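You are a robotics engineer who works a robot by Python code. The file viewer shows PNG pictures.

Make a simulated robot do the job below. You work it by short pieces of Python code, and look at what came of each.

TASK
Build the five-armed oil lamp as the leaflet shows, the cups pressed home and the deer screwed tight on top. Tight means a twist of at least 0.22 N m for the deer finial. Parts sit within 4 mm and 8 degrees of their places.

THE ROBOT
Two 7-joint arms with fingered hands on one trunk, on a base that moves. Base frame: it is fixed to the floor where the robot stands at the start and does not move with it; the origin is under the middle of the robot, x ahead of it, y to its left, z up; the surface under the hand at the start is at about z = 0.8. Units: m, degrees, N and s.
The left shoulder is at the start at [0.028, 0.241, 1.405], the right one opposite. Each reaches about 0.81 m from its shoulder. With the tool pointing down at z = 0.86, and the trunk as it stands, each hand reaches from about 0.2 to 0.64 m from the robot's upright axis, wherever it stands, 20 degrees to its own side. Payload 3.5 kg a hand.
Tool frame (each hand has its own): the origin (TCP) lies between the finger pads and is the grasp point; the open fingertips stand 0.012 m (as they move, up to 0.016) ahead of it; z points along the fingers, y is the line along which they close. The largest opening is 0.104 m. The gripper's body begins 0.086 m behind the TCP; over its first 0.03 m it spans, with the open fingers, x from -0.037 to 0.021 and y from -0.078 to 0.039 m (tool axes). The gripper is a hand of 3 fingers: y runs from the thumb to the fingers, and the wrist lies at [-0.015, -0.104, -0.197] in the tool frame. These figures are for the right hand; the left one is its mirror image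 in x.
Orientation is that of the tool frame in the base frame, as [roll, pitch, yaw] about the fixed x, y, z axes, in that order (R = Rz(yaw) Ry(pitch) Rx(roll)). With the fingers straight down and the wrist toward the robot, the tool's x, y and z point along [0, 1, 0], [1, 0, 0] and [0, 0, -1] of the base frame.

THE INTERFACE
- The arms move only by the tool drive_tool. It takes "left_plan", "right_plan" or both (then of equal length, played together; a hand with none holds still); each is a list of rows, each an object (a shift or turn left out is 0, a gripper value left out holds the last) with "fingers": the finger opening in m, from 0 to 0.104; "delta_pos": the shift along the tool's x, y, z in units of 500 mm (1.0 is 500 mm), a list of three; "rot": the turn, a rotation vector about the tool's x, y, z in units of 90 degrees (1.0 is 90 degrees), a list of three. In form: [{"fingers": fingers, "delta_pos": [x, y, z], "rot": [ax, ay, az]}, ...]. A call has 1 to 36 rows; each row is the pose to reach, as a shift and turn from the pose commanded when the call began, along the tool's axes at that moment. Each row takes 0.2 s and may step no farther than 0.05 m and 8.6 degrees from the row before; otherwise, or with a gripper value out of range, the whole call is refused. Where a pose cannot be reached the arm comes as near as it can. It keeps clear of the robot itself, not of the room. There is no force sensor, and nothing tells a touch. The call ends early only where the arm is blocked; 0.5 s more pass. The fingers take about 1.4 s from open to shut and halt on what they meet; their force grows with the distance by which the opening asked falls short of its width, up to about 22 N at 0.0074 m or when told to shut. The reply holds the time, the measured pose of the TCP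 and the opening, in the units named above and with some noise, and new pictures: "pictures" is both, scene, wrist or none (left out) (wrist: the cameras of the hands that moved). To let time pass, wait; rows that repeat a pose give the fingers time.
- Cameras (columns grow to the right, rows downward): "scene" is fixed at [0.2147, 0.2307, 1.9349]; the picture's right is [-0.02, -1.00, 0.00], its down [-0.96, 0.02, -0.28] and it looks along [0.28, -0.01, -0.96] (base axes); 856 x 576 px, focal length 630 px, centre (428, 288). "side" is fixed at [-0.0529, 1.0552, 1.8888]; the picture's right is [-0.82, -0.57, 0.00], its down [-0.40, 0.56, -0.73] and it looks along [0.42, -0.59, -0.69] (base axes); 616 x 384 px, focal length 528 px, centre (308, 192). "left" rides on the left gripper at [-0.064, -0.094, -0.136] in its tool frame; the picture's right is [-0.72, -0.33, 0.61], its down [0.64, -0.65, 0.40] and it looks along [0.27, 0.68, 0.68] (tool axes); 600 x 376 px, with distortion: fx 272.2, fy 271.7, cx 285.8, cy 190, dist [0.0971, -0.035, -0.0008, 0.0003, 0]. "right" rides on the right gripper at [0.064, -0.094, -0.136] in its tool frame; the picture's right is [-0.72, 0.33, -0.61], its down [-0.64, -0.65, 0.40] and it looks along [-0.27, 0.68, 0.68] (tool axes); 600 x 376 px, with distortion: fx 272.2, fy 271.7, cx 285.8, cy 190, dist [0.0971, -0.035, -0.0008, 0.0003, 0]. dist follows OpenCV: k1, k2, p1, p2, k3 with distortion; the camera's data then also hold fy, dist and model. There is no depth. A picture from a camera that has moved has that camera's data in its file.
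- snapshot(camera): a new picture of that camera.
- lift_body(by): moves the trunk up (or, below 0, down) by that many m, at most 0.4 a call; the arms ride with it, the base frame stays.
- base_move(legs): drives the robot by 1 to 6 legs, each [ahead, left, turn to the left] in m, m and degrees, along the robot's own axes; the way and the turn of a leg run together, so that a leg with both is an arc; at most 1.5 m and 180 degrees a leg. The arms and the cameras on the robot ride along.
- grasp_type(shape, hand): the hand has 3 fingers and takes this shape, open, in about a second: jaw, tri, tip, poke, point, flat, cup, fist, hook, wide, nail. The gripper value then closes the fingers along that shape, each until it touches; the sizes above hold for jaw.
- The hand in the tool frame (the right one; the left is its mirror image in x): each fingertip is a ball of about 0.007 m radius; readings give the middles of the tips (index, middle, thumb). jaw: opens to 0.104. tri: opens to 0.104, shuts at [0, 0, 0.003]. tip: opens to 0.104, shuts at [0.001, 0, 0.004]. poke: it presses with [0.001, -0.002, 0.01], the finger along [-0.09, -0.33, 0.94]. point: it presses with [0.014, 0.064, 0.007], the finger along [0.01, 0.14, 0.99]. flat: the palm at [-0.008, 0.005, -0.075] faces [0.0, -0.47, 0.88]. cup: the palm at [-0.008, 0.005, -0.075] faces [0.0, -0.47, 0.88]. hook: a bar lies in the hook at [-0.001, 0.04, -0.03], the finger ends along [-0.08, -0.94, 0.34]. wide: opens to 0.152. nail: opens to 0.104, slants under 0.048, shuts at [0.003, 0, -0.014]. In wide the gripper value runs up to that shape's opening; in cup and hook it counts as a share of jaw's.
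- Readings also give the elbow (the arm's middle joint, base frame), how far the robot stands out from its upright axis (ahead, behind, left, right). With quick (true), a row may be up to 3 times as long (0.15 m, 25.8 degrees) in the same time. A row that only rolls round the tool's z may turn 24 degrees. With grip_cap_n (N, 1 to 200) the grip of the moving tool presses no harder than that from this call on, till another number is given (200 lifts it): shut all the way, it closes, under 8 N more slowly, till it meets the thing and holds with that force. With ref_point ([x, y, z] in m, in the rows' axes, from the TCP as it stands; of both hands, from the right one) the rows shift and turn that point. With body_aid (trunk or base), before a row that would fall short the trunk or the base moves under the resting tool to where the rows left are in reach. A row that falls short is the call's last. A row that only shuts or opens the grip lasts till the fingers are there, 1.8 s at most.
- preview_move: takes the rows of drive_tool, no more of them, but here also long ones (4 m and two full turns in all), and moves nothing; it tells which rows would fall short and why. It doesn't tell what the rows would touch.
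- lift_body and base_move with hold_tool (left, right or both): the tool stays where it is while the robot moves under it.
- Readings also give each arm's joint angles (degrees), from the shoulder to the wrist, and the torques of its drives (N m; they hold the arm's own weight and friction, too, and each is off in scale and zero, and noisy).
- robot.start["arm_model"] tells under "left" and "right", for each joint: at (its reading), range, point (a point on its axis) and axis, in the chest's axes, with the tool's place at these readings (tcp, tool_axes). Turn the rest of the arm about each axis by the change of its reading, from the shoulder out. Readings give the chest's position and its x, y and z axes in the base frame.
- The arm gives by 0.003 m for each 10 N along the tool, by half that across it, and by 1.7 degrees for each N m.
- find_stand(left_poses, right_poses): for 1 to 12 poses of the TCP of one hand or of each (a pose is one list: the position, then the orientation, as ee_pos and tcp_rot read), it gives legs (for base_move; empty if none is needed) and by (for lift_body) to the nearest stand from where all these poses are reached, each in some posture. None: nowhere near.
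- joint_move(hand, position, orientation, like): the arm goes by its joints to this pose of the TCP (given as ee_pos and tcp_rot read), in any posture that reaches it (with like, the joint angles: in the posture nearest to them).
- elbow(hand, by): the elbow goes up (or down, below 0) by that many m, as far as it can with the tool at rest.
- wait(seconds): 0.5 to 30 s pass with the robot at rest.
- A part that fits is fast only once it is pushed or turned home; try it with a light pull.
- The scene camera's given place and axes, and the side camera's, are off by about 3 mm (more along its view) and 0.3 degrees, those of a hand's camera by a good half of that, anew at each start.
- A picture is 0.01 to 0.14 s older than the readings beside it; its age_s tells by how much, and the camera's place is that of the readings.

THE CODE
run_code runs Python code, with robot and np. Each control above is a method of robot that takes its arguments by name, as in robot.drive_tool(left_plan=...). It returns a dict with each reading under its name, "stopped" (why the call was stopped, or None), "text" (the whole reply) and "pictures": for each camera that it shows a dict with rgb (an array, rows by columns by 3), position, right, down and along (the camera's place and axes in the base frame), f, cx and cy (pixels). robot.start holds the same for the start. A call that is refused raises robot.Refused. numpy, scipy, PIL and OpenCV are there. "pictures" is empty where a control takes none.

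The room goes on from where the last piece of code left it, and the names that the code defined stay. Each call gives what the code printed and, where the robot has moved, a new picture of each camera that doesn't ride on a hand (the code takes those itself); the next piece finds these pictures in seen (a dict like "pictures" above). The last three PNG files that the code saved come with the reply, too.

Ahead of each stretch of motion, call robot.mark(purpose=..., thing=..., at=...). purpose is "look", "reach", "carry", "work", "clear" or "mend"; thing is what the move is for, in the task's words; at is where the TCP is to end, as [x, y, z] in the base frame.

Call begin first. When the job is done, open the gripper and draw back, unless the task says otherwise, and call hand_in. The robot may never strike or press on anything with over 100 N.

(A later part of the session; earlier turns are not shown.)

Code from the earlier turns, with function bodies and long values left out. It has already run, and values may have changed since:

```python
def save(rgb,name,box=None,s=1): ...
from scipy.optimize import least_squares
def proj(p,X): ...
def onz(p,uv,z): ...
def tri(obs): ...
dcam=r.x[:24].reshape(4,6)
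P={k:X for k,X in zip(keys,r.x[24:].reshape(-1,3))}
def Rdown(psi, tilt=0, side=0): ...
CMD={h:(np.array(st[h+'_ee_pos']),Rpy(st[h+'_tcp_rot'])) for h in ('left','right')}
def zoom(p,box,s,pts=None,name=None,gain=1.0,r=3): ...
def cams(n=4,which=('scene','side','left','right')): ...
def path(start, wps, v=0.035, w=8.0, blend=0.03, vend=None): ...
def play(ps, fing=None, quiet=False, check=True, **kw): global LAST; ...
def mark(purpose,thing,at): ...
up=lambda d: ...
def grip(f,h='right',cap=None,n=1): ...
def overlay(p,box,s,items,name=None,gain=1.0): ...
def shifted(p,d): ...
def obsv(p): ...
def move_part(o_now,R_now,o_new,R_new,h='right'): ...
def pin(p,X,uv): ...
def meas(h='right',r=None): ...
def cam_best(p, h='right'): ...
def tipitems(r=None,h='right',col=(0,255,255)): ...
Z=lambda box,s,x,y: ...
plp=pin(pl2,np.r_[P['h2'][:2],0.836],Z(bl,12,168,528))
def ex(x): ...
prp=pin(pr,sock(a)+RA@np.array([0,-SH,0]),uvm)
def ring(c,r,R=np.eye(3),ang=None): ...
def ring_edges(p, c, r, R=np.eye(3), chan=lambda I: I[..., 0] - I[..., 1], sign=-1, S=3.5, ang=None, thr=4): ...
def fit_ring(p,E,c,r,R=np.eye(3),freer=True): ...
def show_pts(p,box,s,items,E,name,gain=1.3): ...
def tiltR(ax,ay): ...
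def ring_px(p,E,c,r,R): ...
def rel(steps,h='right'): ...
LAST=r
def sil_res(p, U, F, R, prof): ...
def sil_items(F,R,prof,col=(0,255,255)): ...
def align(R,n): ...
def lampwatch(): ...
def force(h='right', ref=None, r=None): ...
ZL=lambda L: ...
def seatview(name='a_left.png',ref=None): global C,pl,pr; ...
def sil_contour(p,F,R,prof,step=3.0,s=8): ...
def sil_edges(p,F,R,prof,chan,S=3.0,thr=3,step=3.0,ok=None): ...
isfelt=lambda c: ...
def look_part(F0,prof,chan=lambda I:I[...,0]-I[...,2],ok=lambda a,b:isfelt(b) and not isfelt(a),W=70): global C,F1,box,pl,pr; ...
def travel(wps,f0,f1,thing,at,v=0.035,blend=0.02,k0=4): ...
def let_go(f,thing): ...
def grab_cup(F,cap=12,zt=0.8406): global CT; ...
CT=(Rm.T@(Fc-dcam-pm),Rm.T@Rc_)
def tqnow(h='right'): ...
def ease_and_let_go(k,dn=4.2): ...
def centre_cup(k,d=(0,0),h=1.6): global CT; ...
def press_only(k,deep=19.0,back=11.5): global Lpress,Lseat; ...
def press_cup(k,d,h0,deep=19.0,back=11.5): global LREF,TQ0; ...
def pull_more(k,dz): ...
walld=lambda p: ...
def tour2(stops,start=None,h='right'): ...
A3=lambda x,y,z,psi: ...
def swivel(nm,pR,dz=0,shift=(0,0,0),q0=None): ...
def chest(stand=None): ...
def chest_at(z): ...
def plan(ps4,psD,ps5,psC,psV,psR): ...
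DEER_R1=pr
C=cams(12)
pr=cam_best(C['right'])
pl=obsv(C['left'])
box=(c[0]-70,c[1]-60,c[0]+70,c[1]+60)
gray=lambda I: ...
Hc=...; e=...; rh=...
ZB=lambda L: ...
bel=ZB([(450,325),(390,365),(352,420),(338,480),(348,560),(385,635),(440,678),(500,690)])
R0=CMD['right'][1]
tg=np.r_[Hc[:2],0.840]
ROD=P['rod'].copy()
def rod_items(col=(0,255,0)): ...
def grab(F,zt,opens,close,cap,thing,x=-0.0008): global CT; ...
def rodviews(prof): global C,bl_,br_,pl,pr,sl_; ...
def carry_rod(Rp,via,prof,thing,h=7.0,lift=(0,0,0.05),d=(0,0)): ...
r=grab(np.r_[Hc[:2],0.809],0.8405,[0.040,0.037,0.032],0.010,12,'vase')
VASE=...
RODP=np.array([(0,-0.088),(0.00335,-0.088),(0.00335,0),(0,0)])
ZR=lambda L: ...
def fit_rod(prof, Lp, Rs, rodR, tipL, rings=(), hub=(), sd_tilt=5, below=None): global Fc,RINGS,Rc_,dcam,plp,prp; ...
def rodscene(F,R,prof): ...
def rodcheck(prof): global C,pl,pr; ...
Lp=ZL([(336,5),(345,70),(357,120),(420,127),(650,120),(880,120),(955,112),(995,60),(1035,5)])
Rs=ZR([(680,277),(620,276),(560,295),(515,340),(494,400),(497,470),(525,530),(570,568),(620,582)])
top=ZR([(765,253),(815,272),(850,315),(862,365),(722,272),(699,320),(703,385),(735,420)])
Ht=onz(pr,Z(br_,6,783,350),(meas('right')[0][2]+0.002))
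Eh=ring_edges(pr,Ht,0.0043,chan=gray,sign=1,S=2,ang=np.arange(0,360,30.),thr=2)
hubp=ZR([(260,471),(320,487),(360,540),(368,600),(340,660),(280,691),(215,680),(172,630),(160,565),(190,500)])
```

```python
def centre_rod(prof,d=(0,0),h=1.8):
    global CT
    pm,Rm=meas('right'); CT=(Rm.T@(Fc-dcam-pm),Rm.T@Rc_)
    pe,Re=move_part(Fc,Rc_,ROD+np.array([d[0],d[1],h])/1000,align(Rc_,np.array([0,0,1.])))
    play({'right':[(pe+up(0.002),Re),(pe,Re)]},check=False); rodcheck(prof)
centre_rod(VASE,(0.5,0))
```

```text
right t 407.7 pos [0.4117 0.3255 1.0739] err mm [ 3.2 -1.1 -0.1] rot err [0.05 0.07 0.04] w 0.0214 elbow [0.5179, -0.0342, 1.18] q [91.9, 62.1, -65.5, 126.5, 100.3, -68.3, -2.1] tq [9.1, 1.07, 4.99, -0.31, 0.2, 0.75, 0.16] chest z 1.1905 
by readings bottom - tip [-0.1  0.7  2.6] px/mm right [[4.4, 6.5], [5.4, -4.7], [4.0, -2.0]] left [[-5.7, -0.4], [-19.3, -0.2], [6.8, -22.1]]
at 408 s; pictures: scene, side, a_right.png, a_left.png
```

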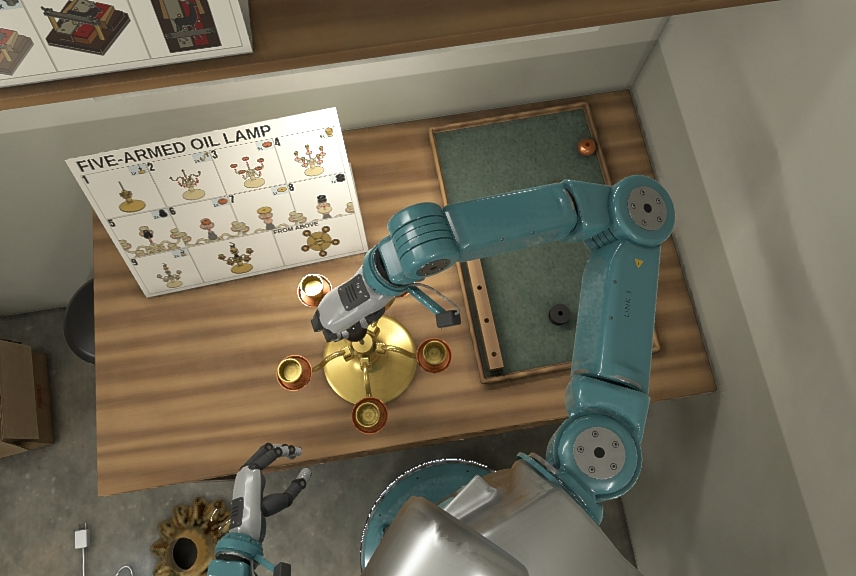

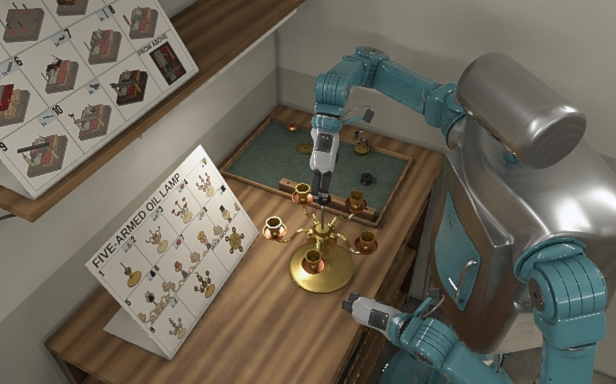

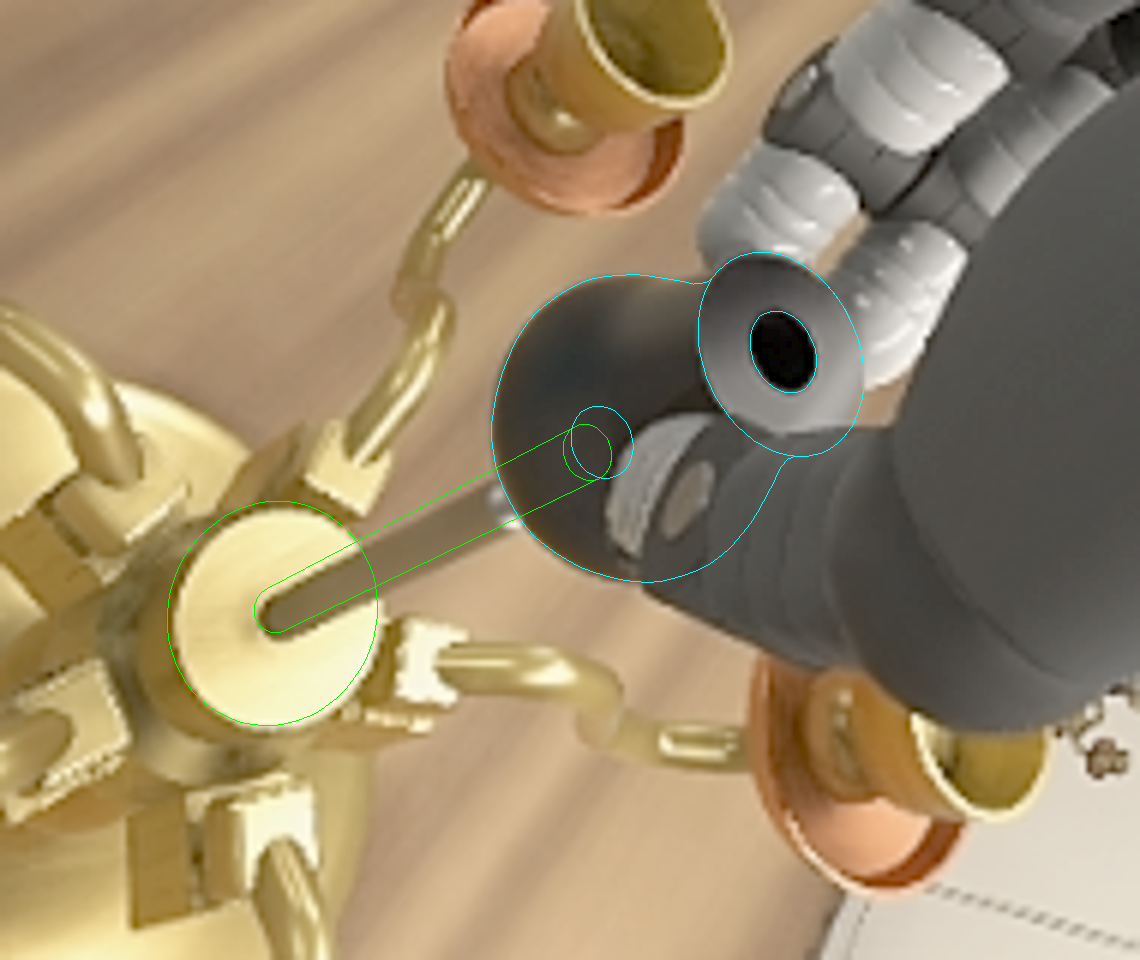

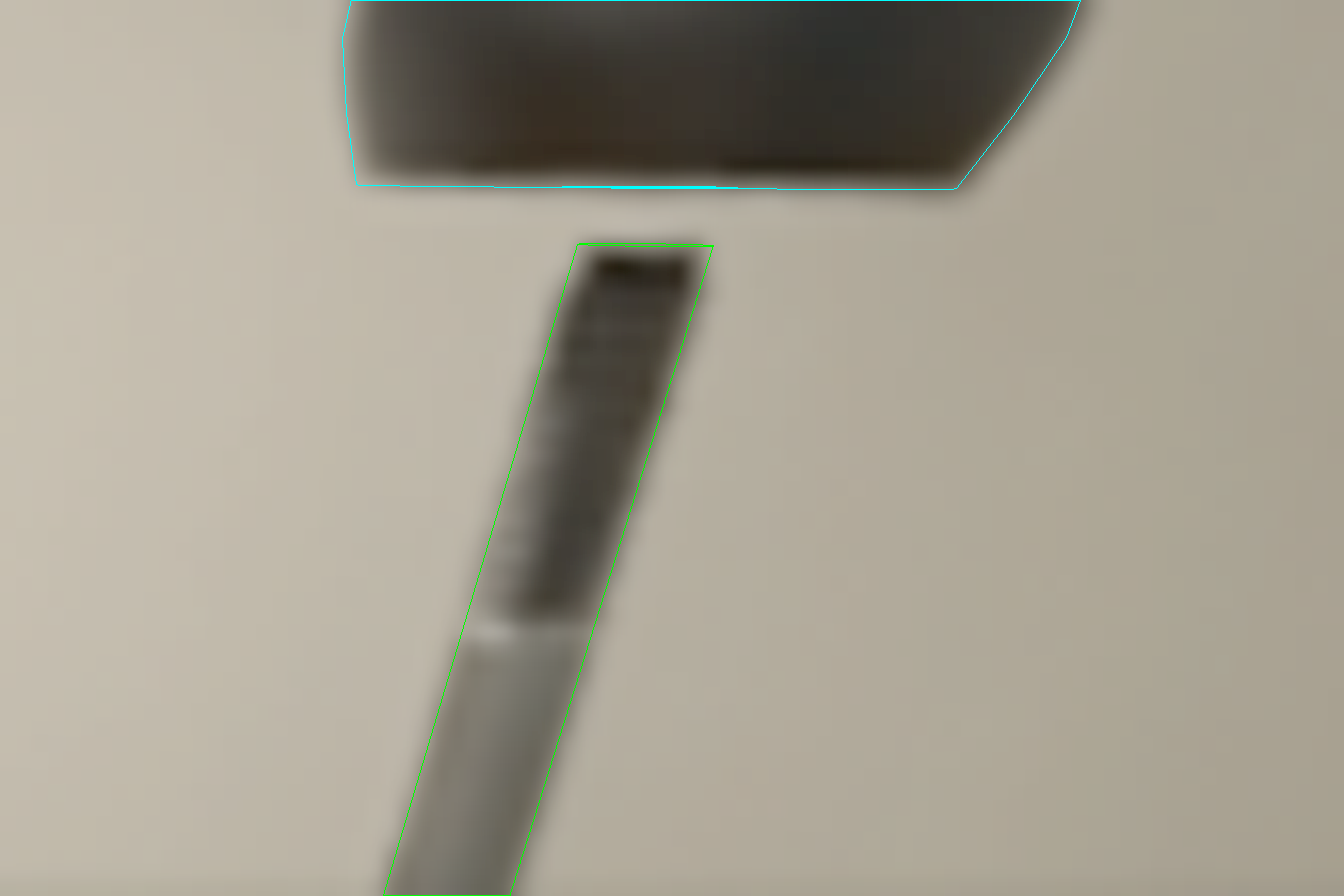

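```python
TQ0=tqnow(); mark('carry','vase',CMD['right'][0]-up(0.09))
play({'right':rel([(1.0,-0.5,-1.2),(1.0,-0.5,-4.0),(1.0,-0.5,-7.5)])},check=False); Fv=force(ref=TQ0)[0]; print(Fv)
rodcheck(VASE)
```

```text
right t 408.5 pos [0.4108 0.3256 1.0681] err mm [ 1.2 -0.5  1.6] rot err [-0.05  0.02  0.02] w 0.0214 elbow [0.5164, -0.0344, 1.1837] q [91.0, 62.3, -65.9, 126.8, 99.5, -67.6, -2.2] tq [9.01, 0.99, 4.97, 0.14, 0.18, 0.9, 0.23] chest z 1.1905 
[-0.7  0.8 -0.3]
by readings bottom - tip [-1.   0.7 -3.2] px/mm right [[4.5, 6.6], [5.4, -4.7], [4.1, -2.0]] left [[-5.7, -0.4], [-19.3, -0.2], [6.8, -22.1]]
at 409 s; pictures: scene, side, a_right.png, a_left.png
```

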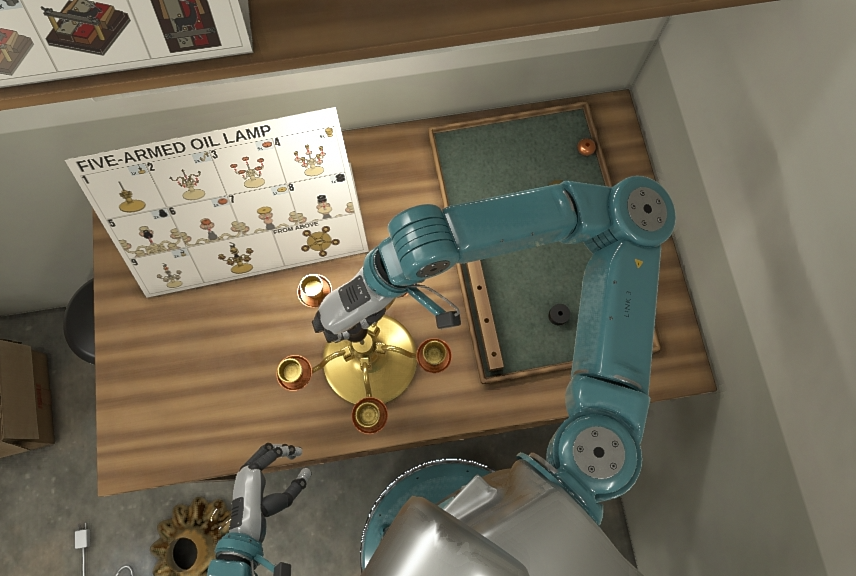

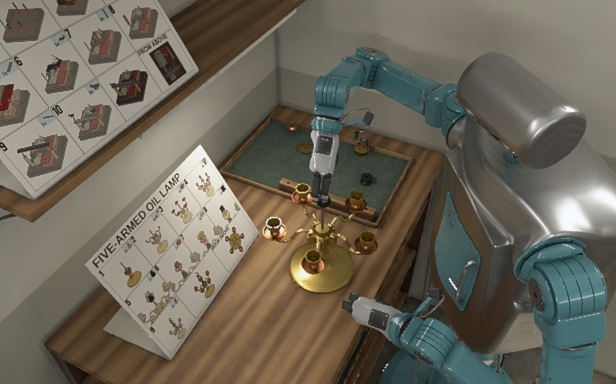

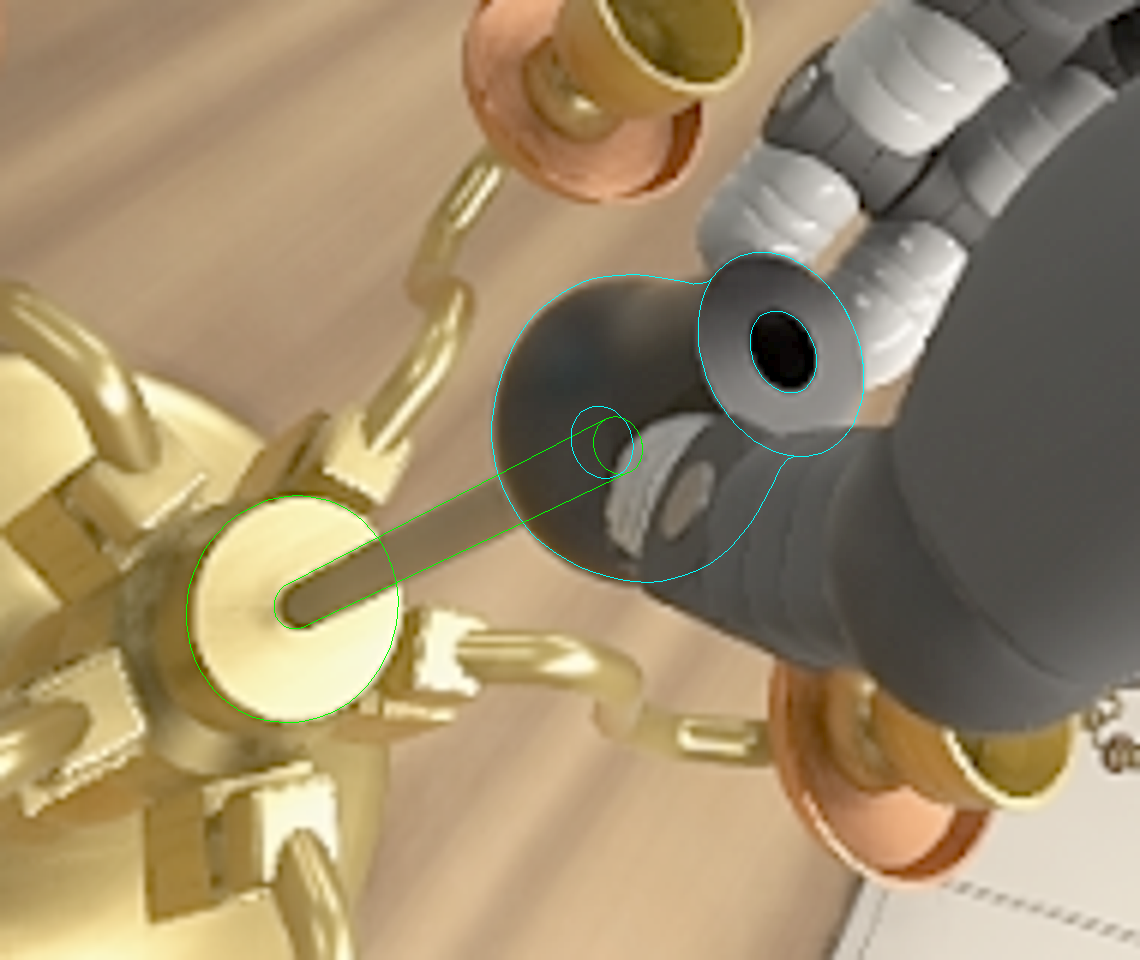

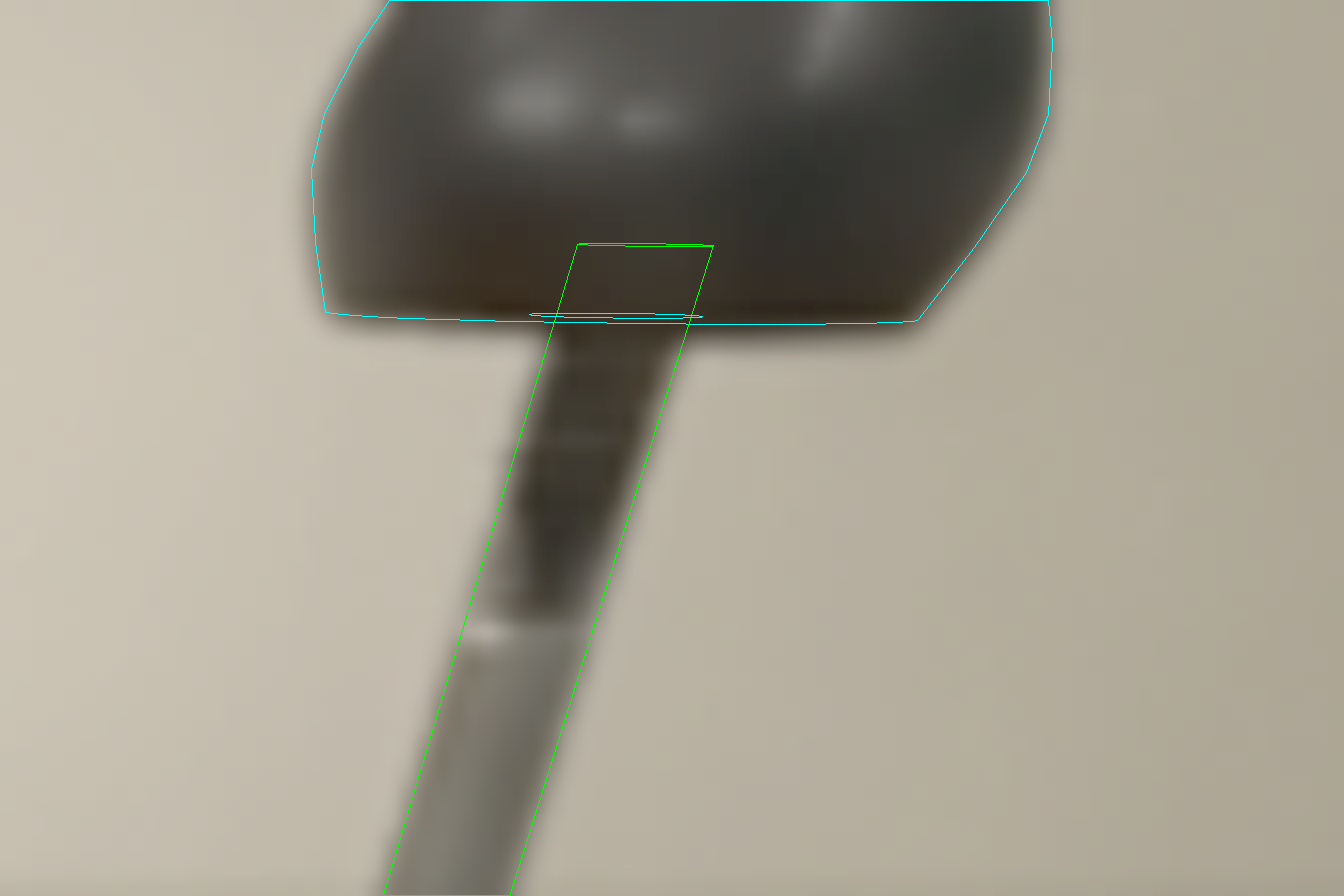

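```python
LREF=pl['rgb'].copy(); LP={'leaflet':(145,5,260,50),'hub':(368,135,420,168),'baseR':(410,235,455,270),'baseL':(314,195,350,240),'cupE':(280,112,338,140)}
play({'right':rel([(1.0,-0.3,-6),(1.1,-0.3,-16),(1.2,-0.3,-30),(1.3,-0.3,-45),(1.4,-0.3,-60),(1.5,-0.3,-72),(1.5,-0.3,-79),(1.5,-0.3,-82)])},check=False); print(force(ref=TQ0)[0])
bl_=(370,40,470,140); sl_=9; rodcheck(VASE); lampwatch()
```

```text
right t 410.4 pos [0.4121 0.3249 0.9854] err mm [ 1.1 -0.9  0.9] rot err [-0.02  0.03  0.01] w 0.021 elbow [0.5098, -0.0452, 1.1488] q [79.8, 64.4, -70.9, 128.8, 88.4, -58.3, -5.1] tq [8.53, 2.57, 5.16, 1.04, 0.29, 0.84, 0.16] chest z 1.1905 
[-0.9 -0.4  0.8]
by readings bottom - tip [  0.3   0.  -85.9] px/mm right [[6.1, 8.9], [4.9, -5.1], [7.5, -3.6]] left [[-3.2, -0.2], [-10.9, -0.1], [3.8, -12.4]]
lamp px {'leaflet': [0.04, 0.05], 'hub': [-0.18, -0.16], 'baseR': [-0.11, 0.02], 'baseL': [0.11, 0.03], 'cupE': [0.03, -0.08]}
at 410 s; pictures: scene, side, a_right.png, a_left.png
```

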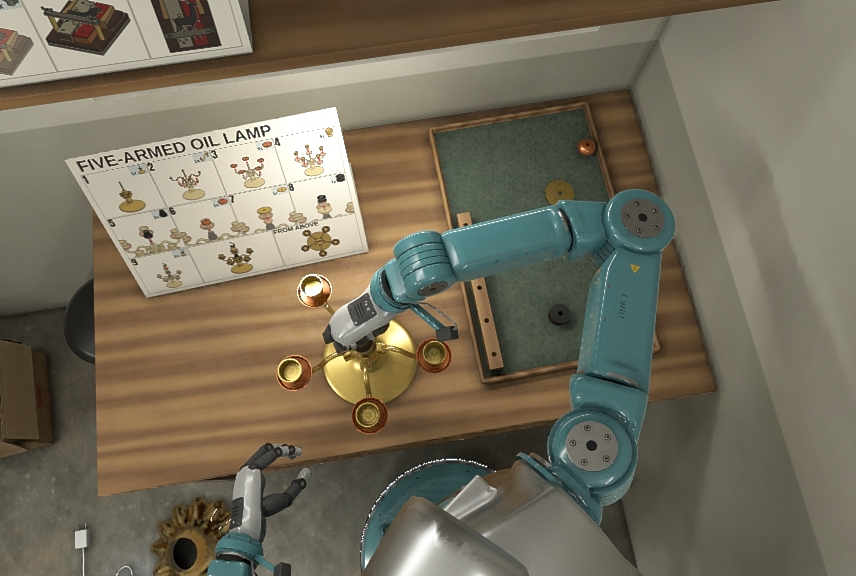

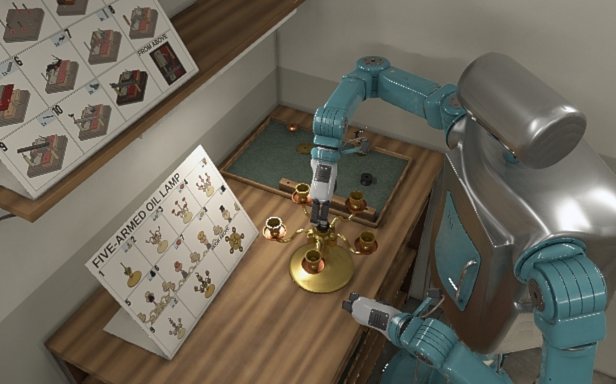

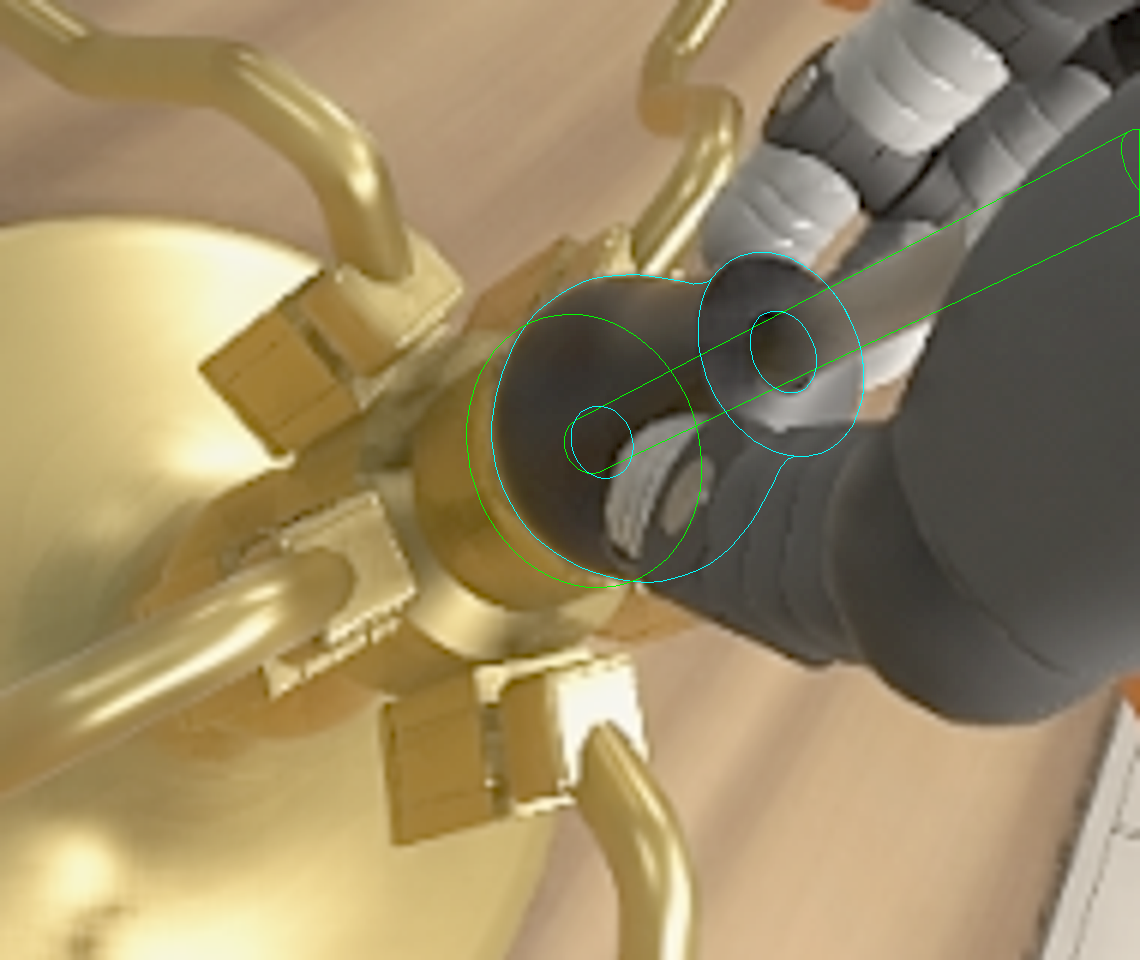

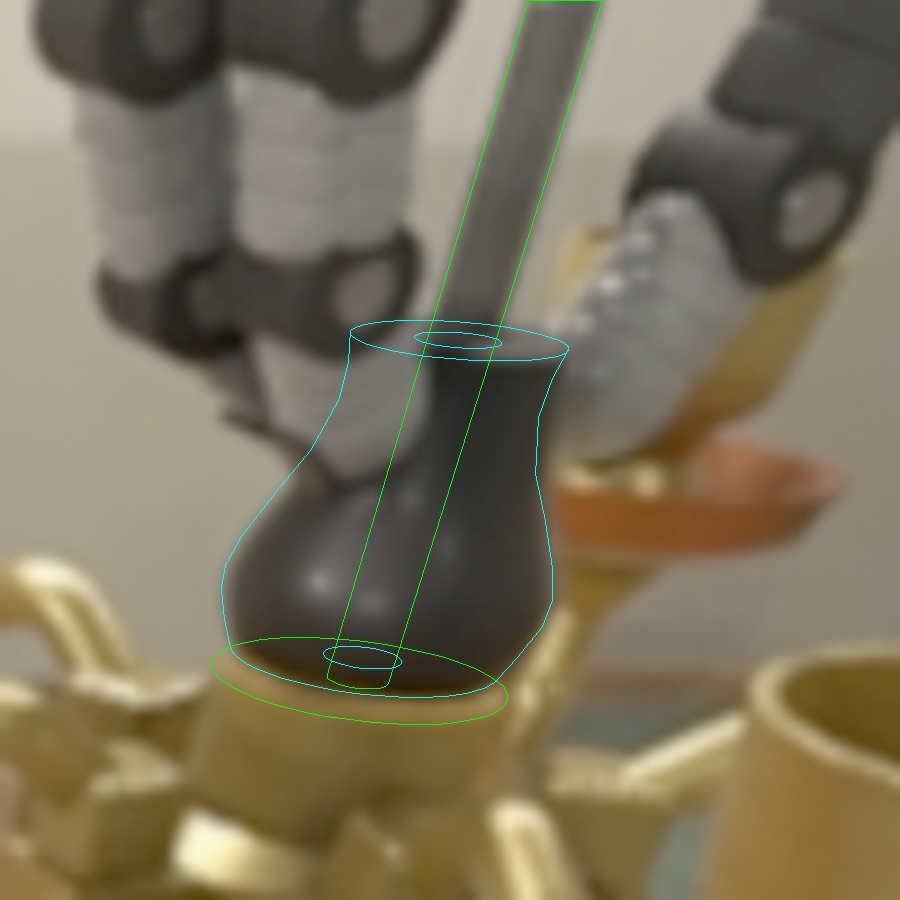

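```python
def set_and_let_go(dn,f,thing):
    p0,R0=CMD['right']; play({'right':rel([(0,0,-dn)])},check=False,quiet=True); mark('clear',thing,p0+up(0.08))
    play({'right':[CMD['right']]},{'right':[f]},check=False,quiet=True)
set_and_let_go(2.2,0.042,'vase')
p0,R0=CMD['right']; Rg=Rdown(18); t=np.r_[(P['ball']+Rg@np.array([0.001,0,0]))[:2]+[0,0.002],0.85]
wps=[(p0+up(0.092),R0),A3(0.56,0.22,1.06,75),A3(0.76,-0.02,0.94,30),(t+up(0.035),Rg),(t,Rg)]; tour2([('ball',wps)])
travel(wps,0.042,0.048,'ball',np.r_[t[:2],0.822],blend=0.015); print('elbow to wall',walld(LAST['right_elbow'])+0.006)
C=cams(12); pr=cam_best(C['right']); pl=obsv(C['left'])
c=proj(pr,P['ball']-up(0.008))[0].astype(int); box=(c[0]-56,c[1]-50,c[0]+56,c[1]+46); print(np.array(box))
overlay(pr,box,10,tipitems(),'a_right.png',gain=1.4); save(pl['rgb'],'a_left.png',box=(340,0,500,170),s=6)
```

```text
ball   maxerr 0.2 marg 15 wall: elbow 0.089 wrist 0.094 [ 67.  82. -89.  46. 126. -31. -27.] elbow [ 0.47 -0.13  1.15] 24
right t 417.7 pos [ 0.8224 -0.0994  0.8489] err mm [-0.6 -0.7 -1.1] rot err [ 0.08  0.04 -0.09] w 0.0475 elbow [0.4682, -0.135, 1.1493] q [65.4, 82.4, -86.1, 46.6, 124.5, -31.6, -26.2] tq [6.18, 10.2, 3.73, -1.16, 0.24, 0.48, 0.21] chest z 1.187 
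23 rows
elbow to wall 0.14676055939832583
[196 206 308 302]
at 418 s; pictures: scene, side, a_right.png, a_left.png
```

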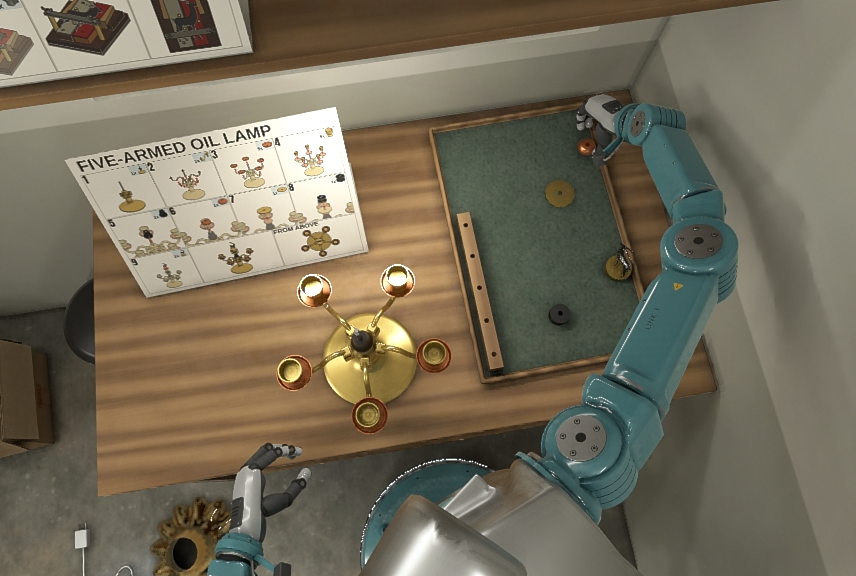

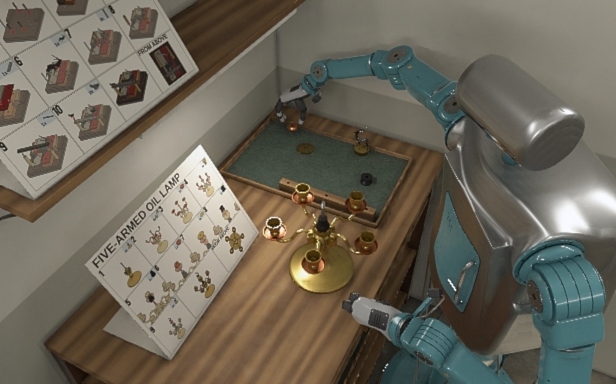

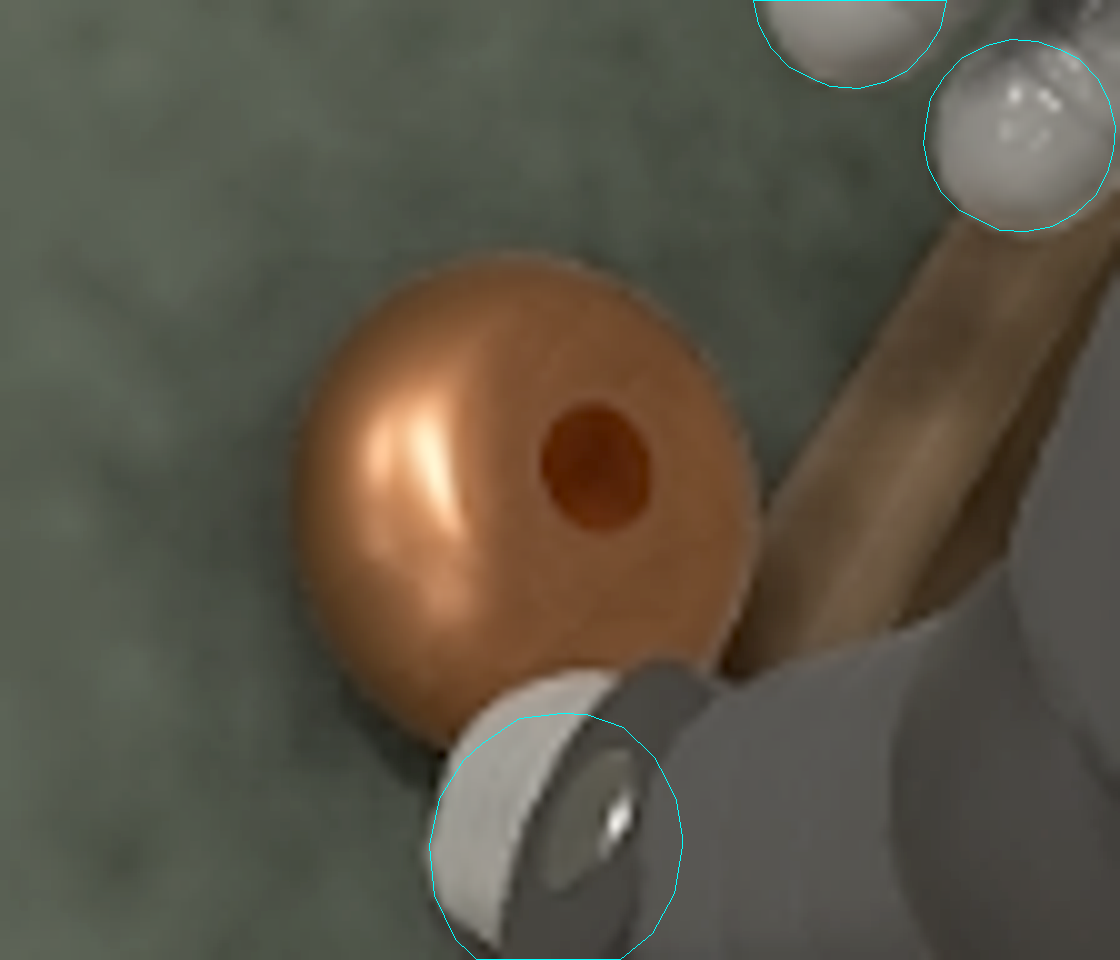

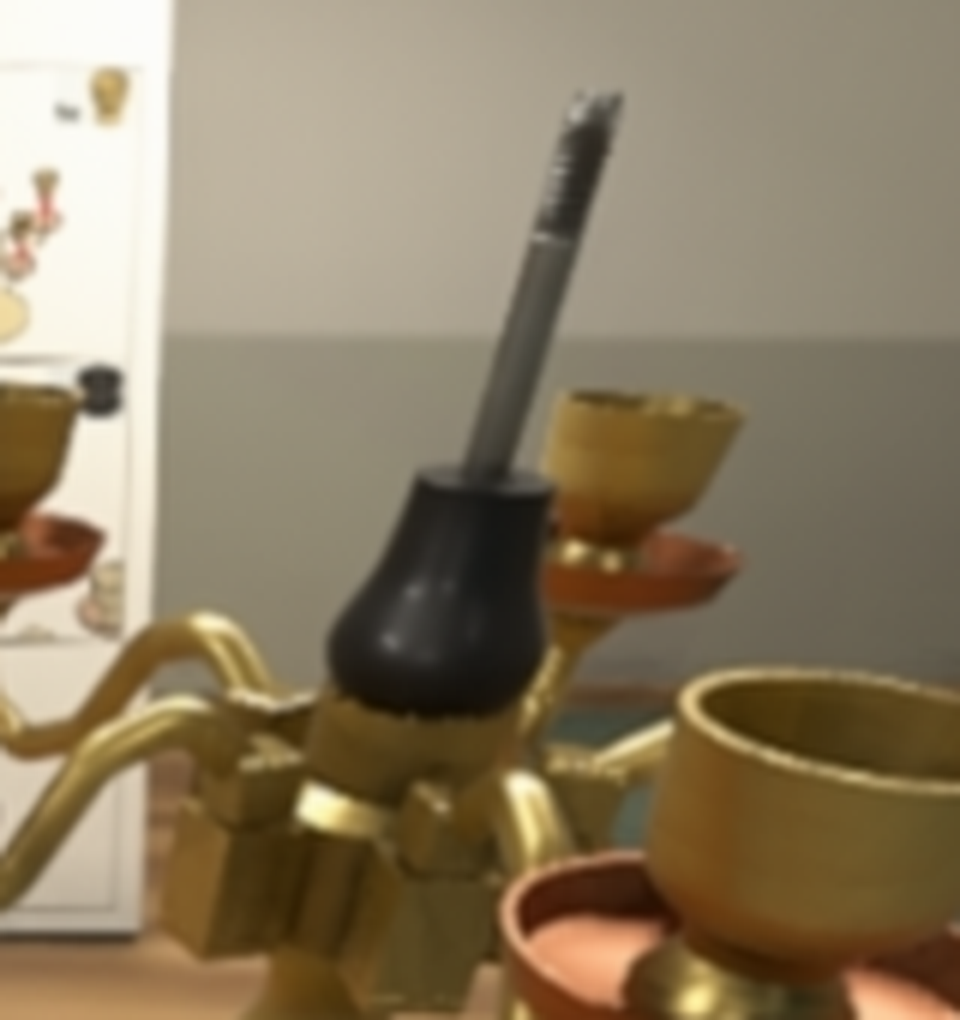

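```python
def ballprof(a,hh,rt):
    b=hh/2/np.sqrt(1-(rt/a)**2); t=np.linspace(-1,1,11)*np.arcsin(hh/2/b)
    return np.vstack([[0,0],np.c_[a*np.cos(t),hh/2+b*np.sin(t)],[0,hh]])/1000
Hc=onz(pr,Z(box,10,597,466),0.826); F1=np.r_[Hc[:2],0.809]; x=np.array([0,0,17.,17.,9.])
for S in (4,2):
    U=sil_edges(pr,F1+np.r_[x[:2],0]/1000,np.eye(3),ballprof(*x[2:]),lambda I:I[...,0]-I[...,1],S=S,ok=lambda a,b:isfelt(b) and not isfelt(a))
    Eh=ring_edges(pr,F1+np.r_[x[:2],x[3]]/1000,0.0044,chan=lambda I:I[...,1],sign=1,S=2,ang=np.arange(0,360,20.),thr=2)
    f=lambda x:np.r_[sil_res(pr,U,F1+np.r_[x[:2],0]/1000,np.eye(3),ballprof(*x[2:]))/0.2,ring_px(pr,Eh,F1+np.r_[x[:2],x[3]]/1000,0.0044,np.eye(3))/0.4,(x[4]-9)/2]
    s=least_squares(f,x,loss='soft_l1',jac=lambda x:np.array([(f(x+0.05*e)-f(x-0.05*e))/0.1 for e in np.eye(5)]).T,max_nfev=15); x=s.x
F1=F1+np.r_[x[:2],0]/1000; BALL=ballprof(*x[2:]); HB=x[3]/1000; print(F1,x.round(2),np.sqrt(np.mean(s.fun**2)))
show_pts(pr,box,10,sil_items(F1,np.eye(3),BALL)+tipitems(),list(U)+list(Eh),'a_right.png')
A_=onz(pr,Z(box,10,770,492),0.809); B_=onz(pr,Z(box,10,950,220),0.809); u=(B_-A_)[:2]; u/=np.linalg.norm(u); print('rim foot',A_,B_,(F1-A_)[:2]@np.array([-u[1],u[0]]),np.degrees(np.arctan2(u[1],u[0])))
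pm,Rm=meas('right'); print(Rm.T@(F1-pm))
```

```text
[ 0.8211 -0.0999  0.809 ] [-0.42 -0.08 17.34 17.56  9.81] 0.591853664533374
rim foot [ 0.8447 -0.1141  0.809 ] [ 0.8777 -0.109   0.809 ] 0.017722265137614098 8.778167078529082
[-0.0001 -0.0014  0.0399]
at 418 s; pictures: a_right.png
```

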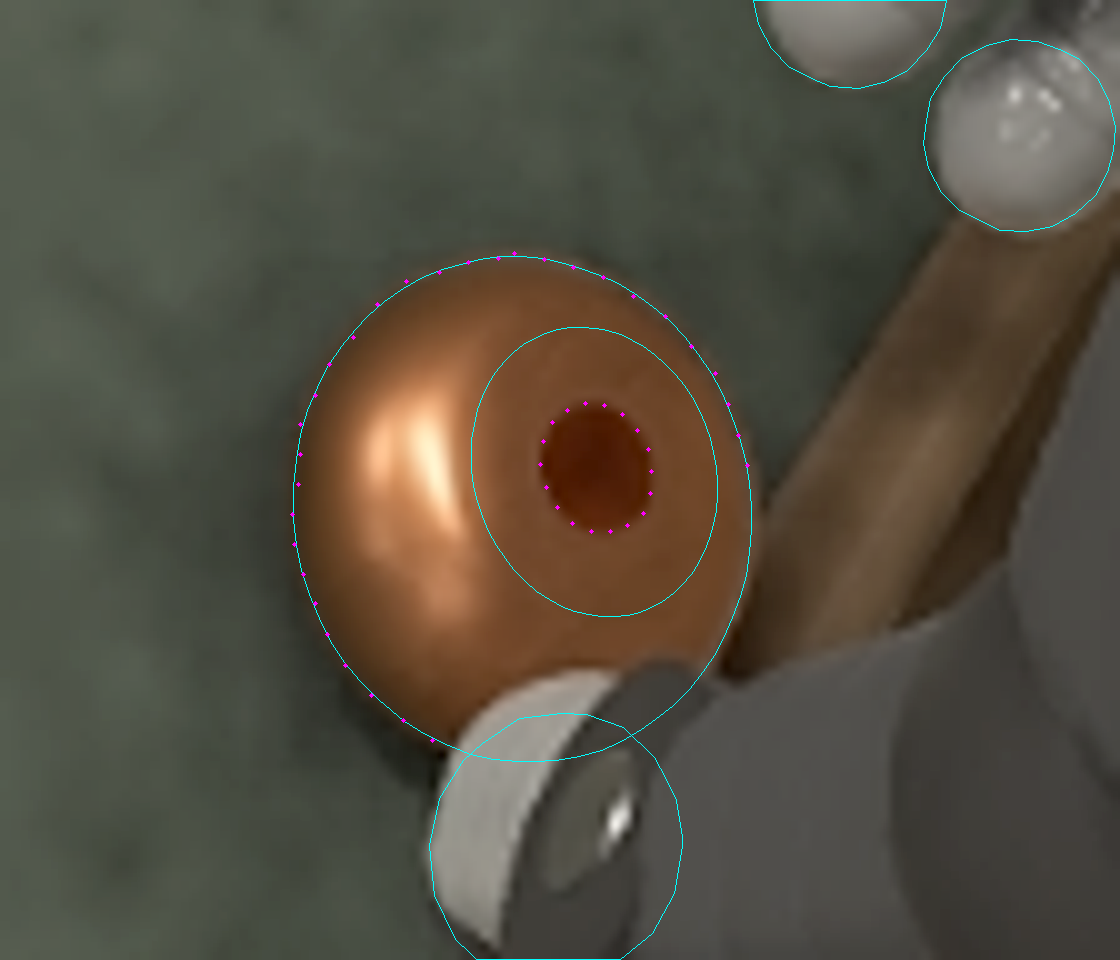

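```python
r=grab(F1,0.8214,[0.049,0.047,0.044],0.023,10,'ball',x=-0.0012); assert r['right_width']>0.0245
carry_rod(Rdown(110),[A3(0.72,0.02,0.95,35),A3(0.52,0.24,1.075,85)],BALL,'ball',h=6,lift=(-0.002,0.004,0.045),d=(-4.5,0.5))
```

```text
right t 418.7 pos [ 0.8208 -0.0983  0.8227] err mm [-0.5 -0.4  0.5] rot err [ 0.08  0.04 -0.12] w 0.0436 elbow [0.473, -0.1245, 1.1307] q [60.2, 79.1, -84.9, 42.7, 131.2, -29.3, -31.6] tq [6.48, 10.09, 3.45, -1.58, 0.22, 0.43, 0.15] chest z 1.187 
part in tool [-1.6 -0.2 13.7]
right t 419.9 pos [ 0.8209 -0.0982  0.823 ] err mm [-0.4 -0.2  0.8] rot err [ 0.07  0.05 -0.11] w 0.03 elbow [0.473, -0.1245, 1.1307] q [60.3, 79.1, -84.9, 42.6, 131.1, -29.4, -31.6] tq [6.32, 10.99, 3.21, -1.29, 0.22, 0.53, 0.21] chest z 1.187 
tips [[0.0058, 0.0211, 0.0044], [-0.0115, 0.0215, 0.0042], [0.0004, -0.0231, 0.0026]]
right t 425.1 pos [0.4094 0.3282 1.0596] err mm [1.4 0.7 2. ] rot err [ 0.24 -0.05 -0.01] w 0.0296 elbow [0.5199, -0.0267, 1.1785] q [92.5, 61.2, -67.8, 126.7, 98.8, -68.2, -1.2] tq [9.02, -0.04, 4.99, -0.42, 0.26, 0.61, 0.16] chest z 1.187 
24 [[0.0059, 0.0199, 0.0035], [-0.011, 0.0198, 0.0035], [0.0004, -0.0231, 0.0026]]
at 425 s; pictures: scene, side, a_right.png, a_left.png
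```

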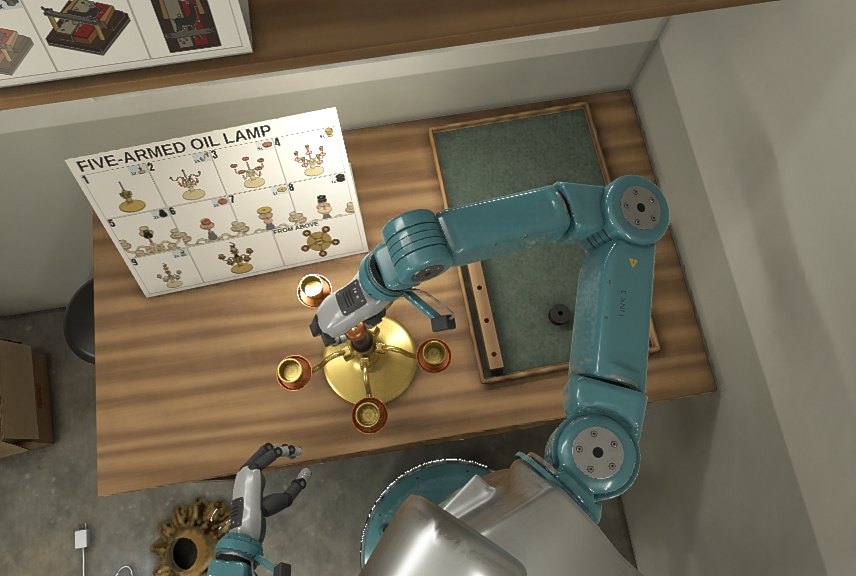

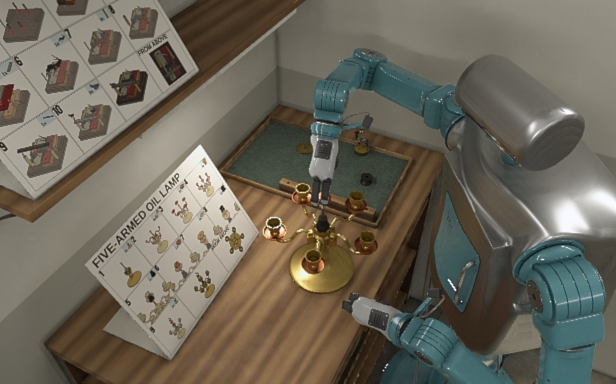

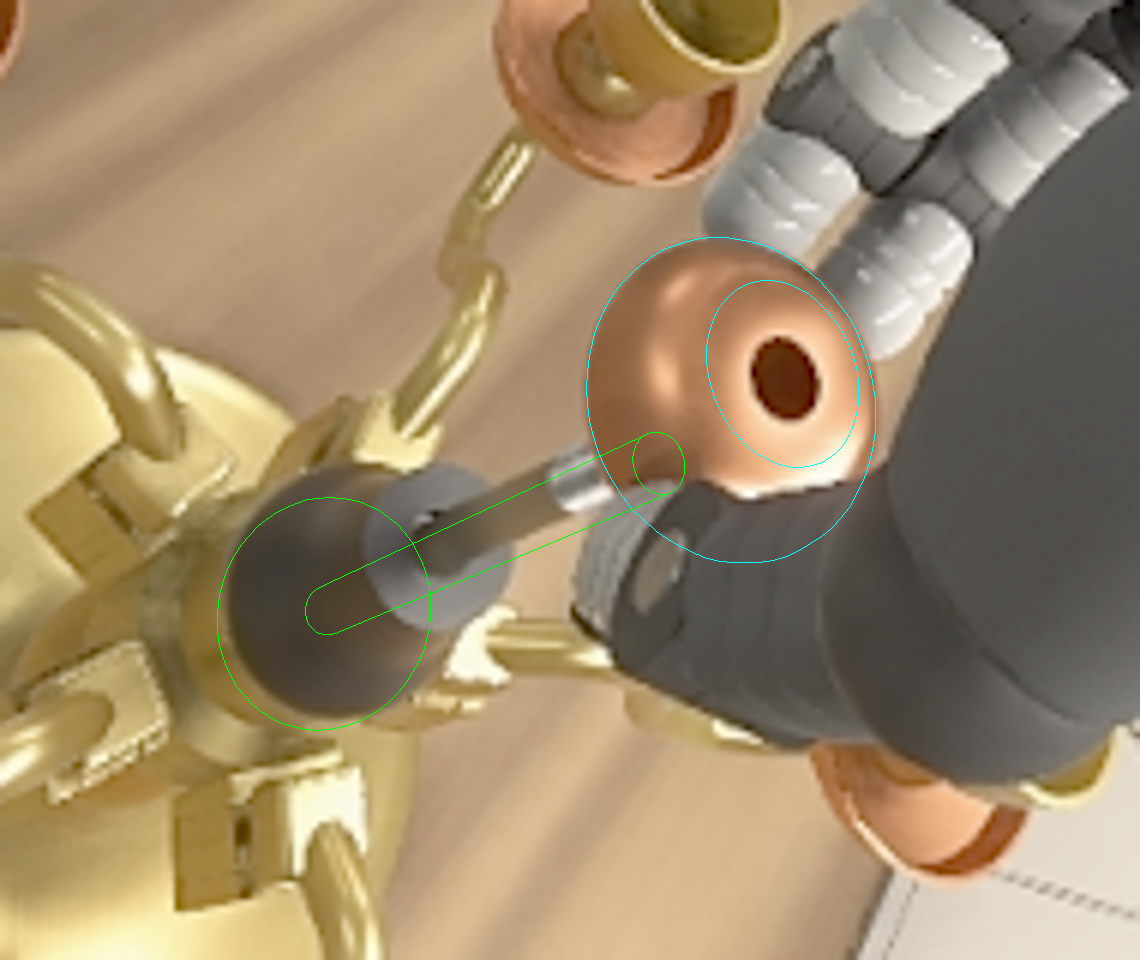

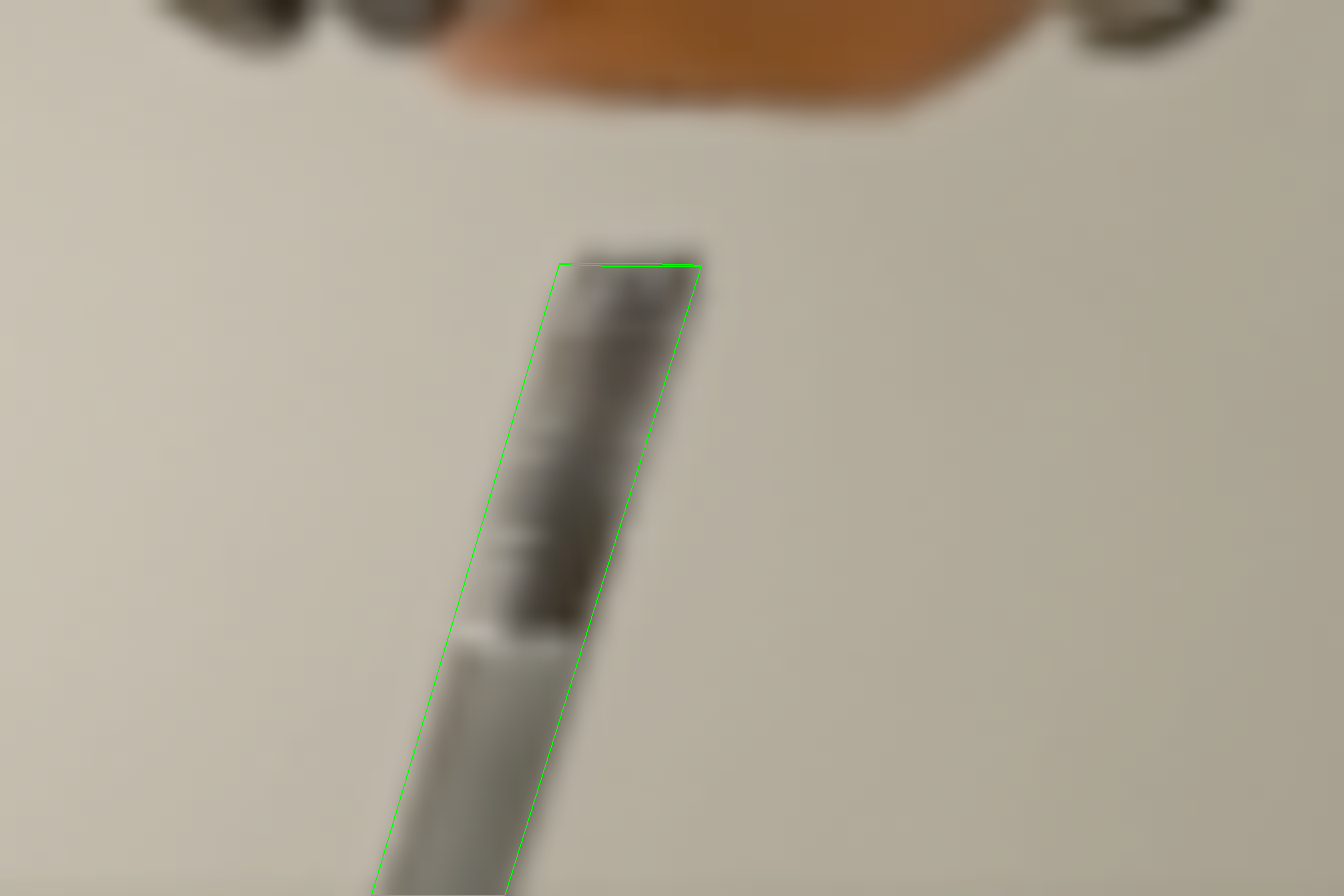

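```python
BALL=ballprof(17.4,17.6,10.5); HB=0.0176
Lp=ZL([(440,70),(475,95),(560,106),(700,113),(840,121),(905,121),(980,73),(1040,15)])
Rs=ZR([(720,238),(660,255),(615,300),(590,360),(592,420),(610,462),(780,250),(835,300),(868,370),(872,430)])
Ht=onz(pr,Z(br_,6,786,378),(meas('right')[0][2]+0.003)); Eh=ring_edges(pr,Ht,0.0043,chan=gray,sign=1,S=2,ang=np.arange(0,360,30.),thr=2)
fit_rod(BALL,Lp,Rs,ZR([(480,494),(545,460),(500,540),(565,515)]),Z(bl_,sl_,638,255),rings=[(Eh,HB,0.0044)],hub=[(ZR([(218,570),(215,620),(232,672),(270,710)]),0.9493,0.0163)])
```

```text
bottom - rod tip [-0.7  0.8  6.7] tilt [ 1.5 -2.5] cam off [ 2.3 -0.4 -1.4] in tool [-1.5 -0.1 13.9] rms 0.97
at 425 s; pictures: a_right.png, a_left.png
```

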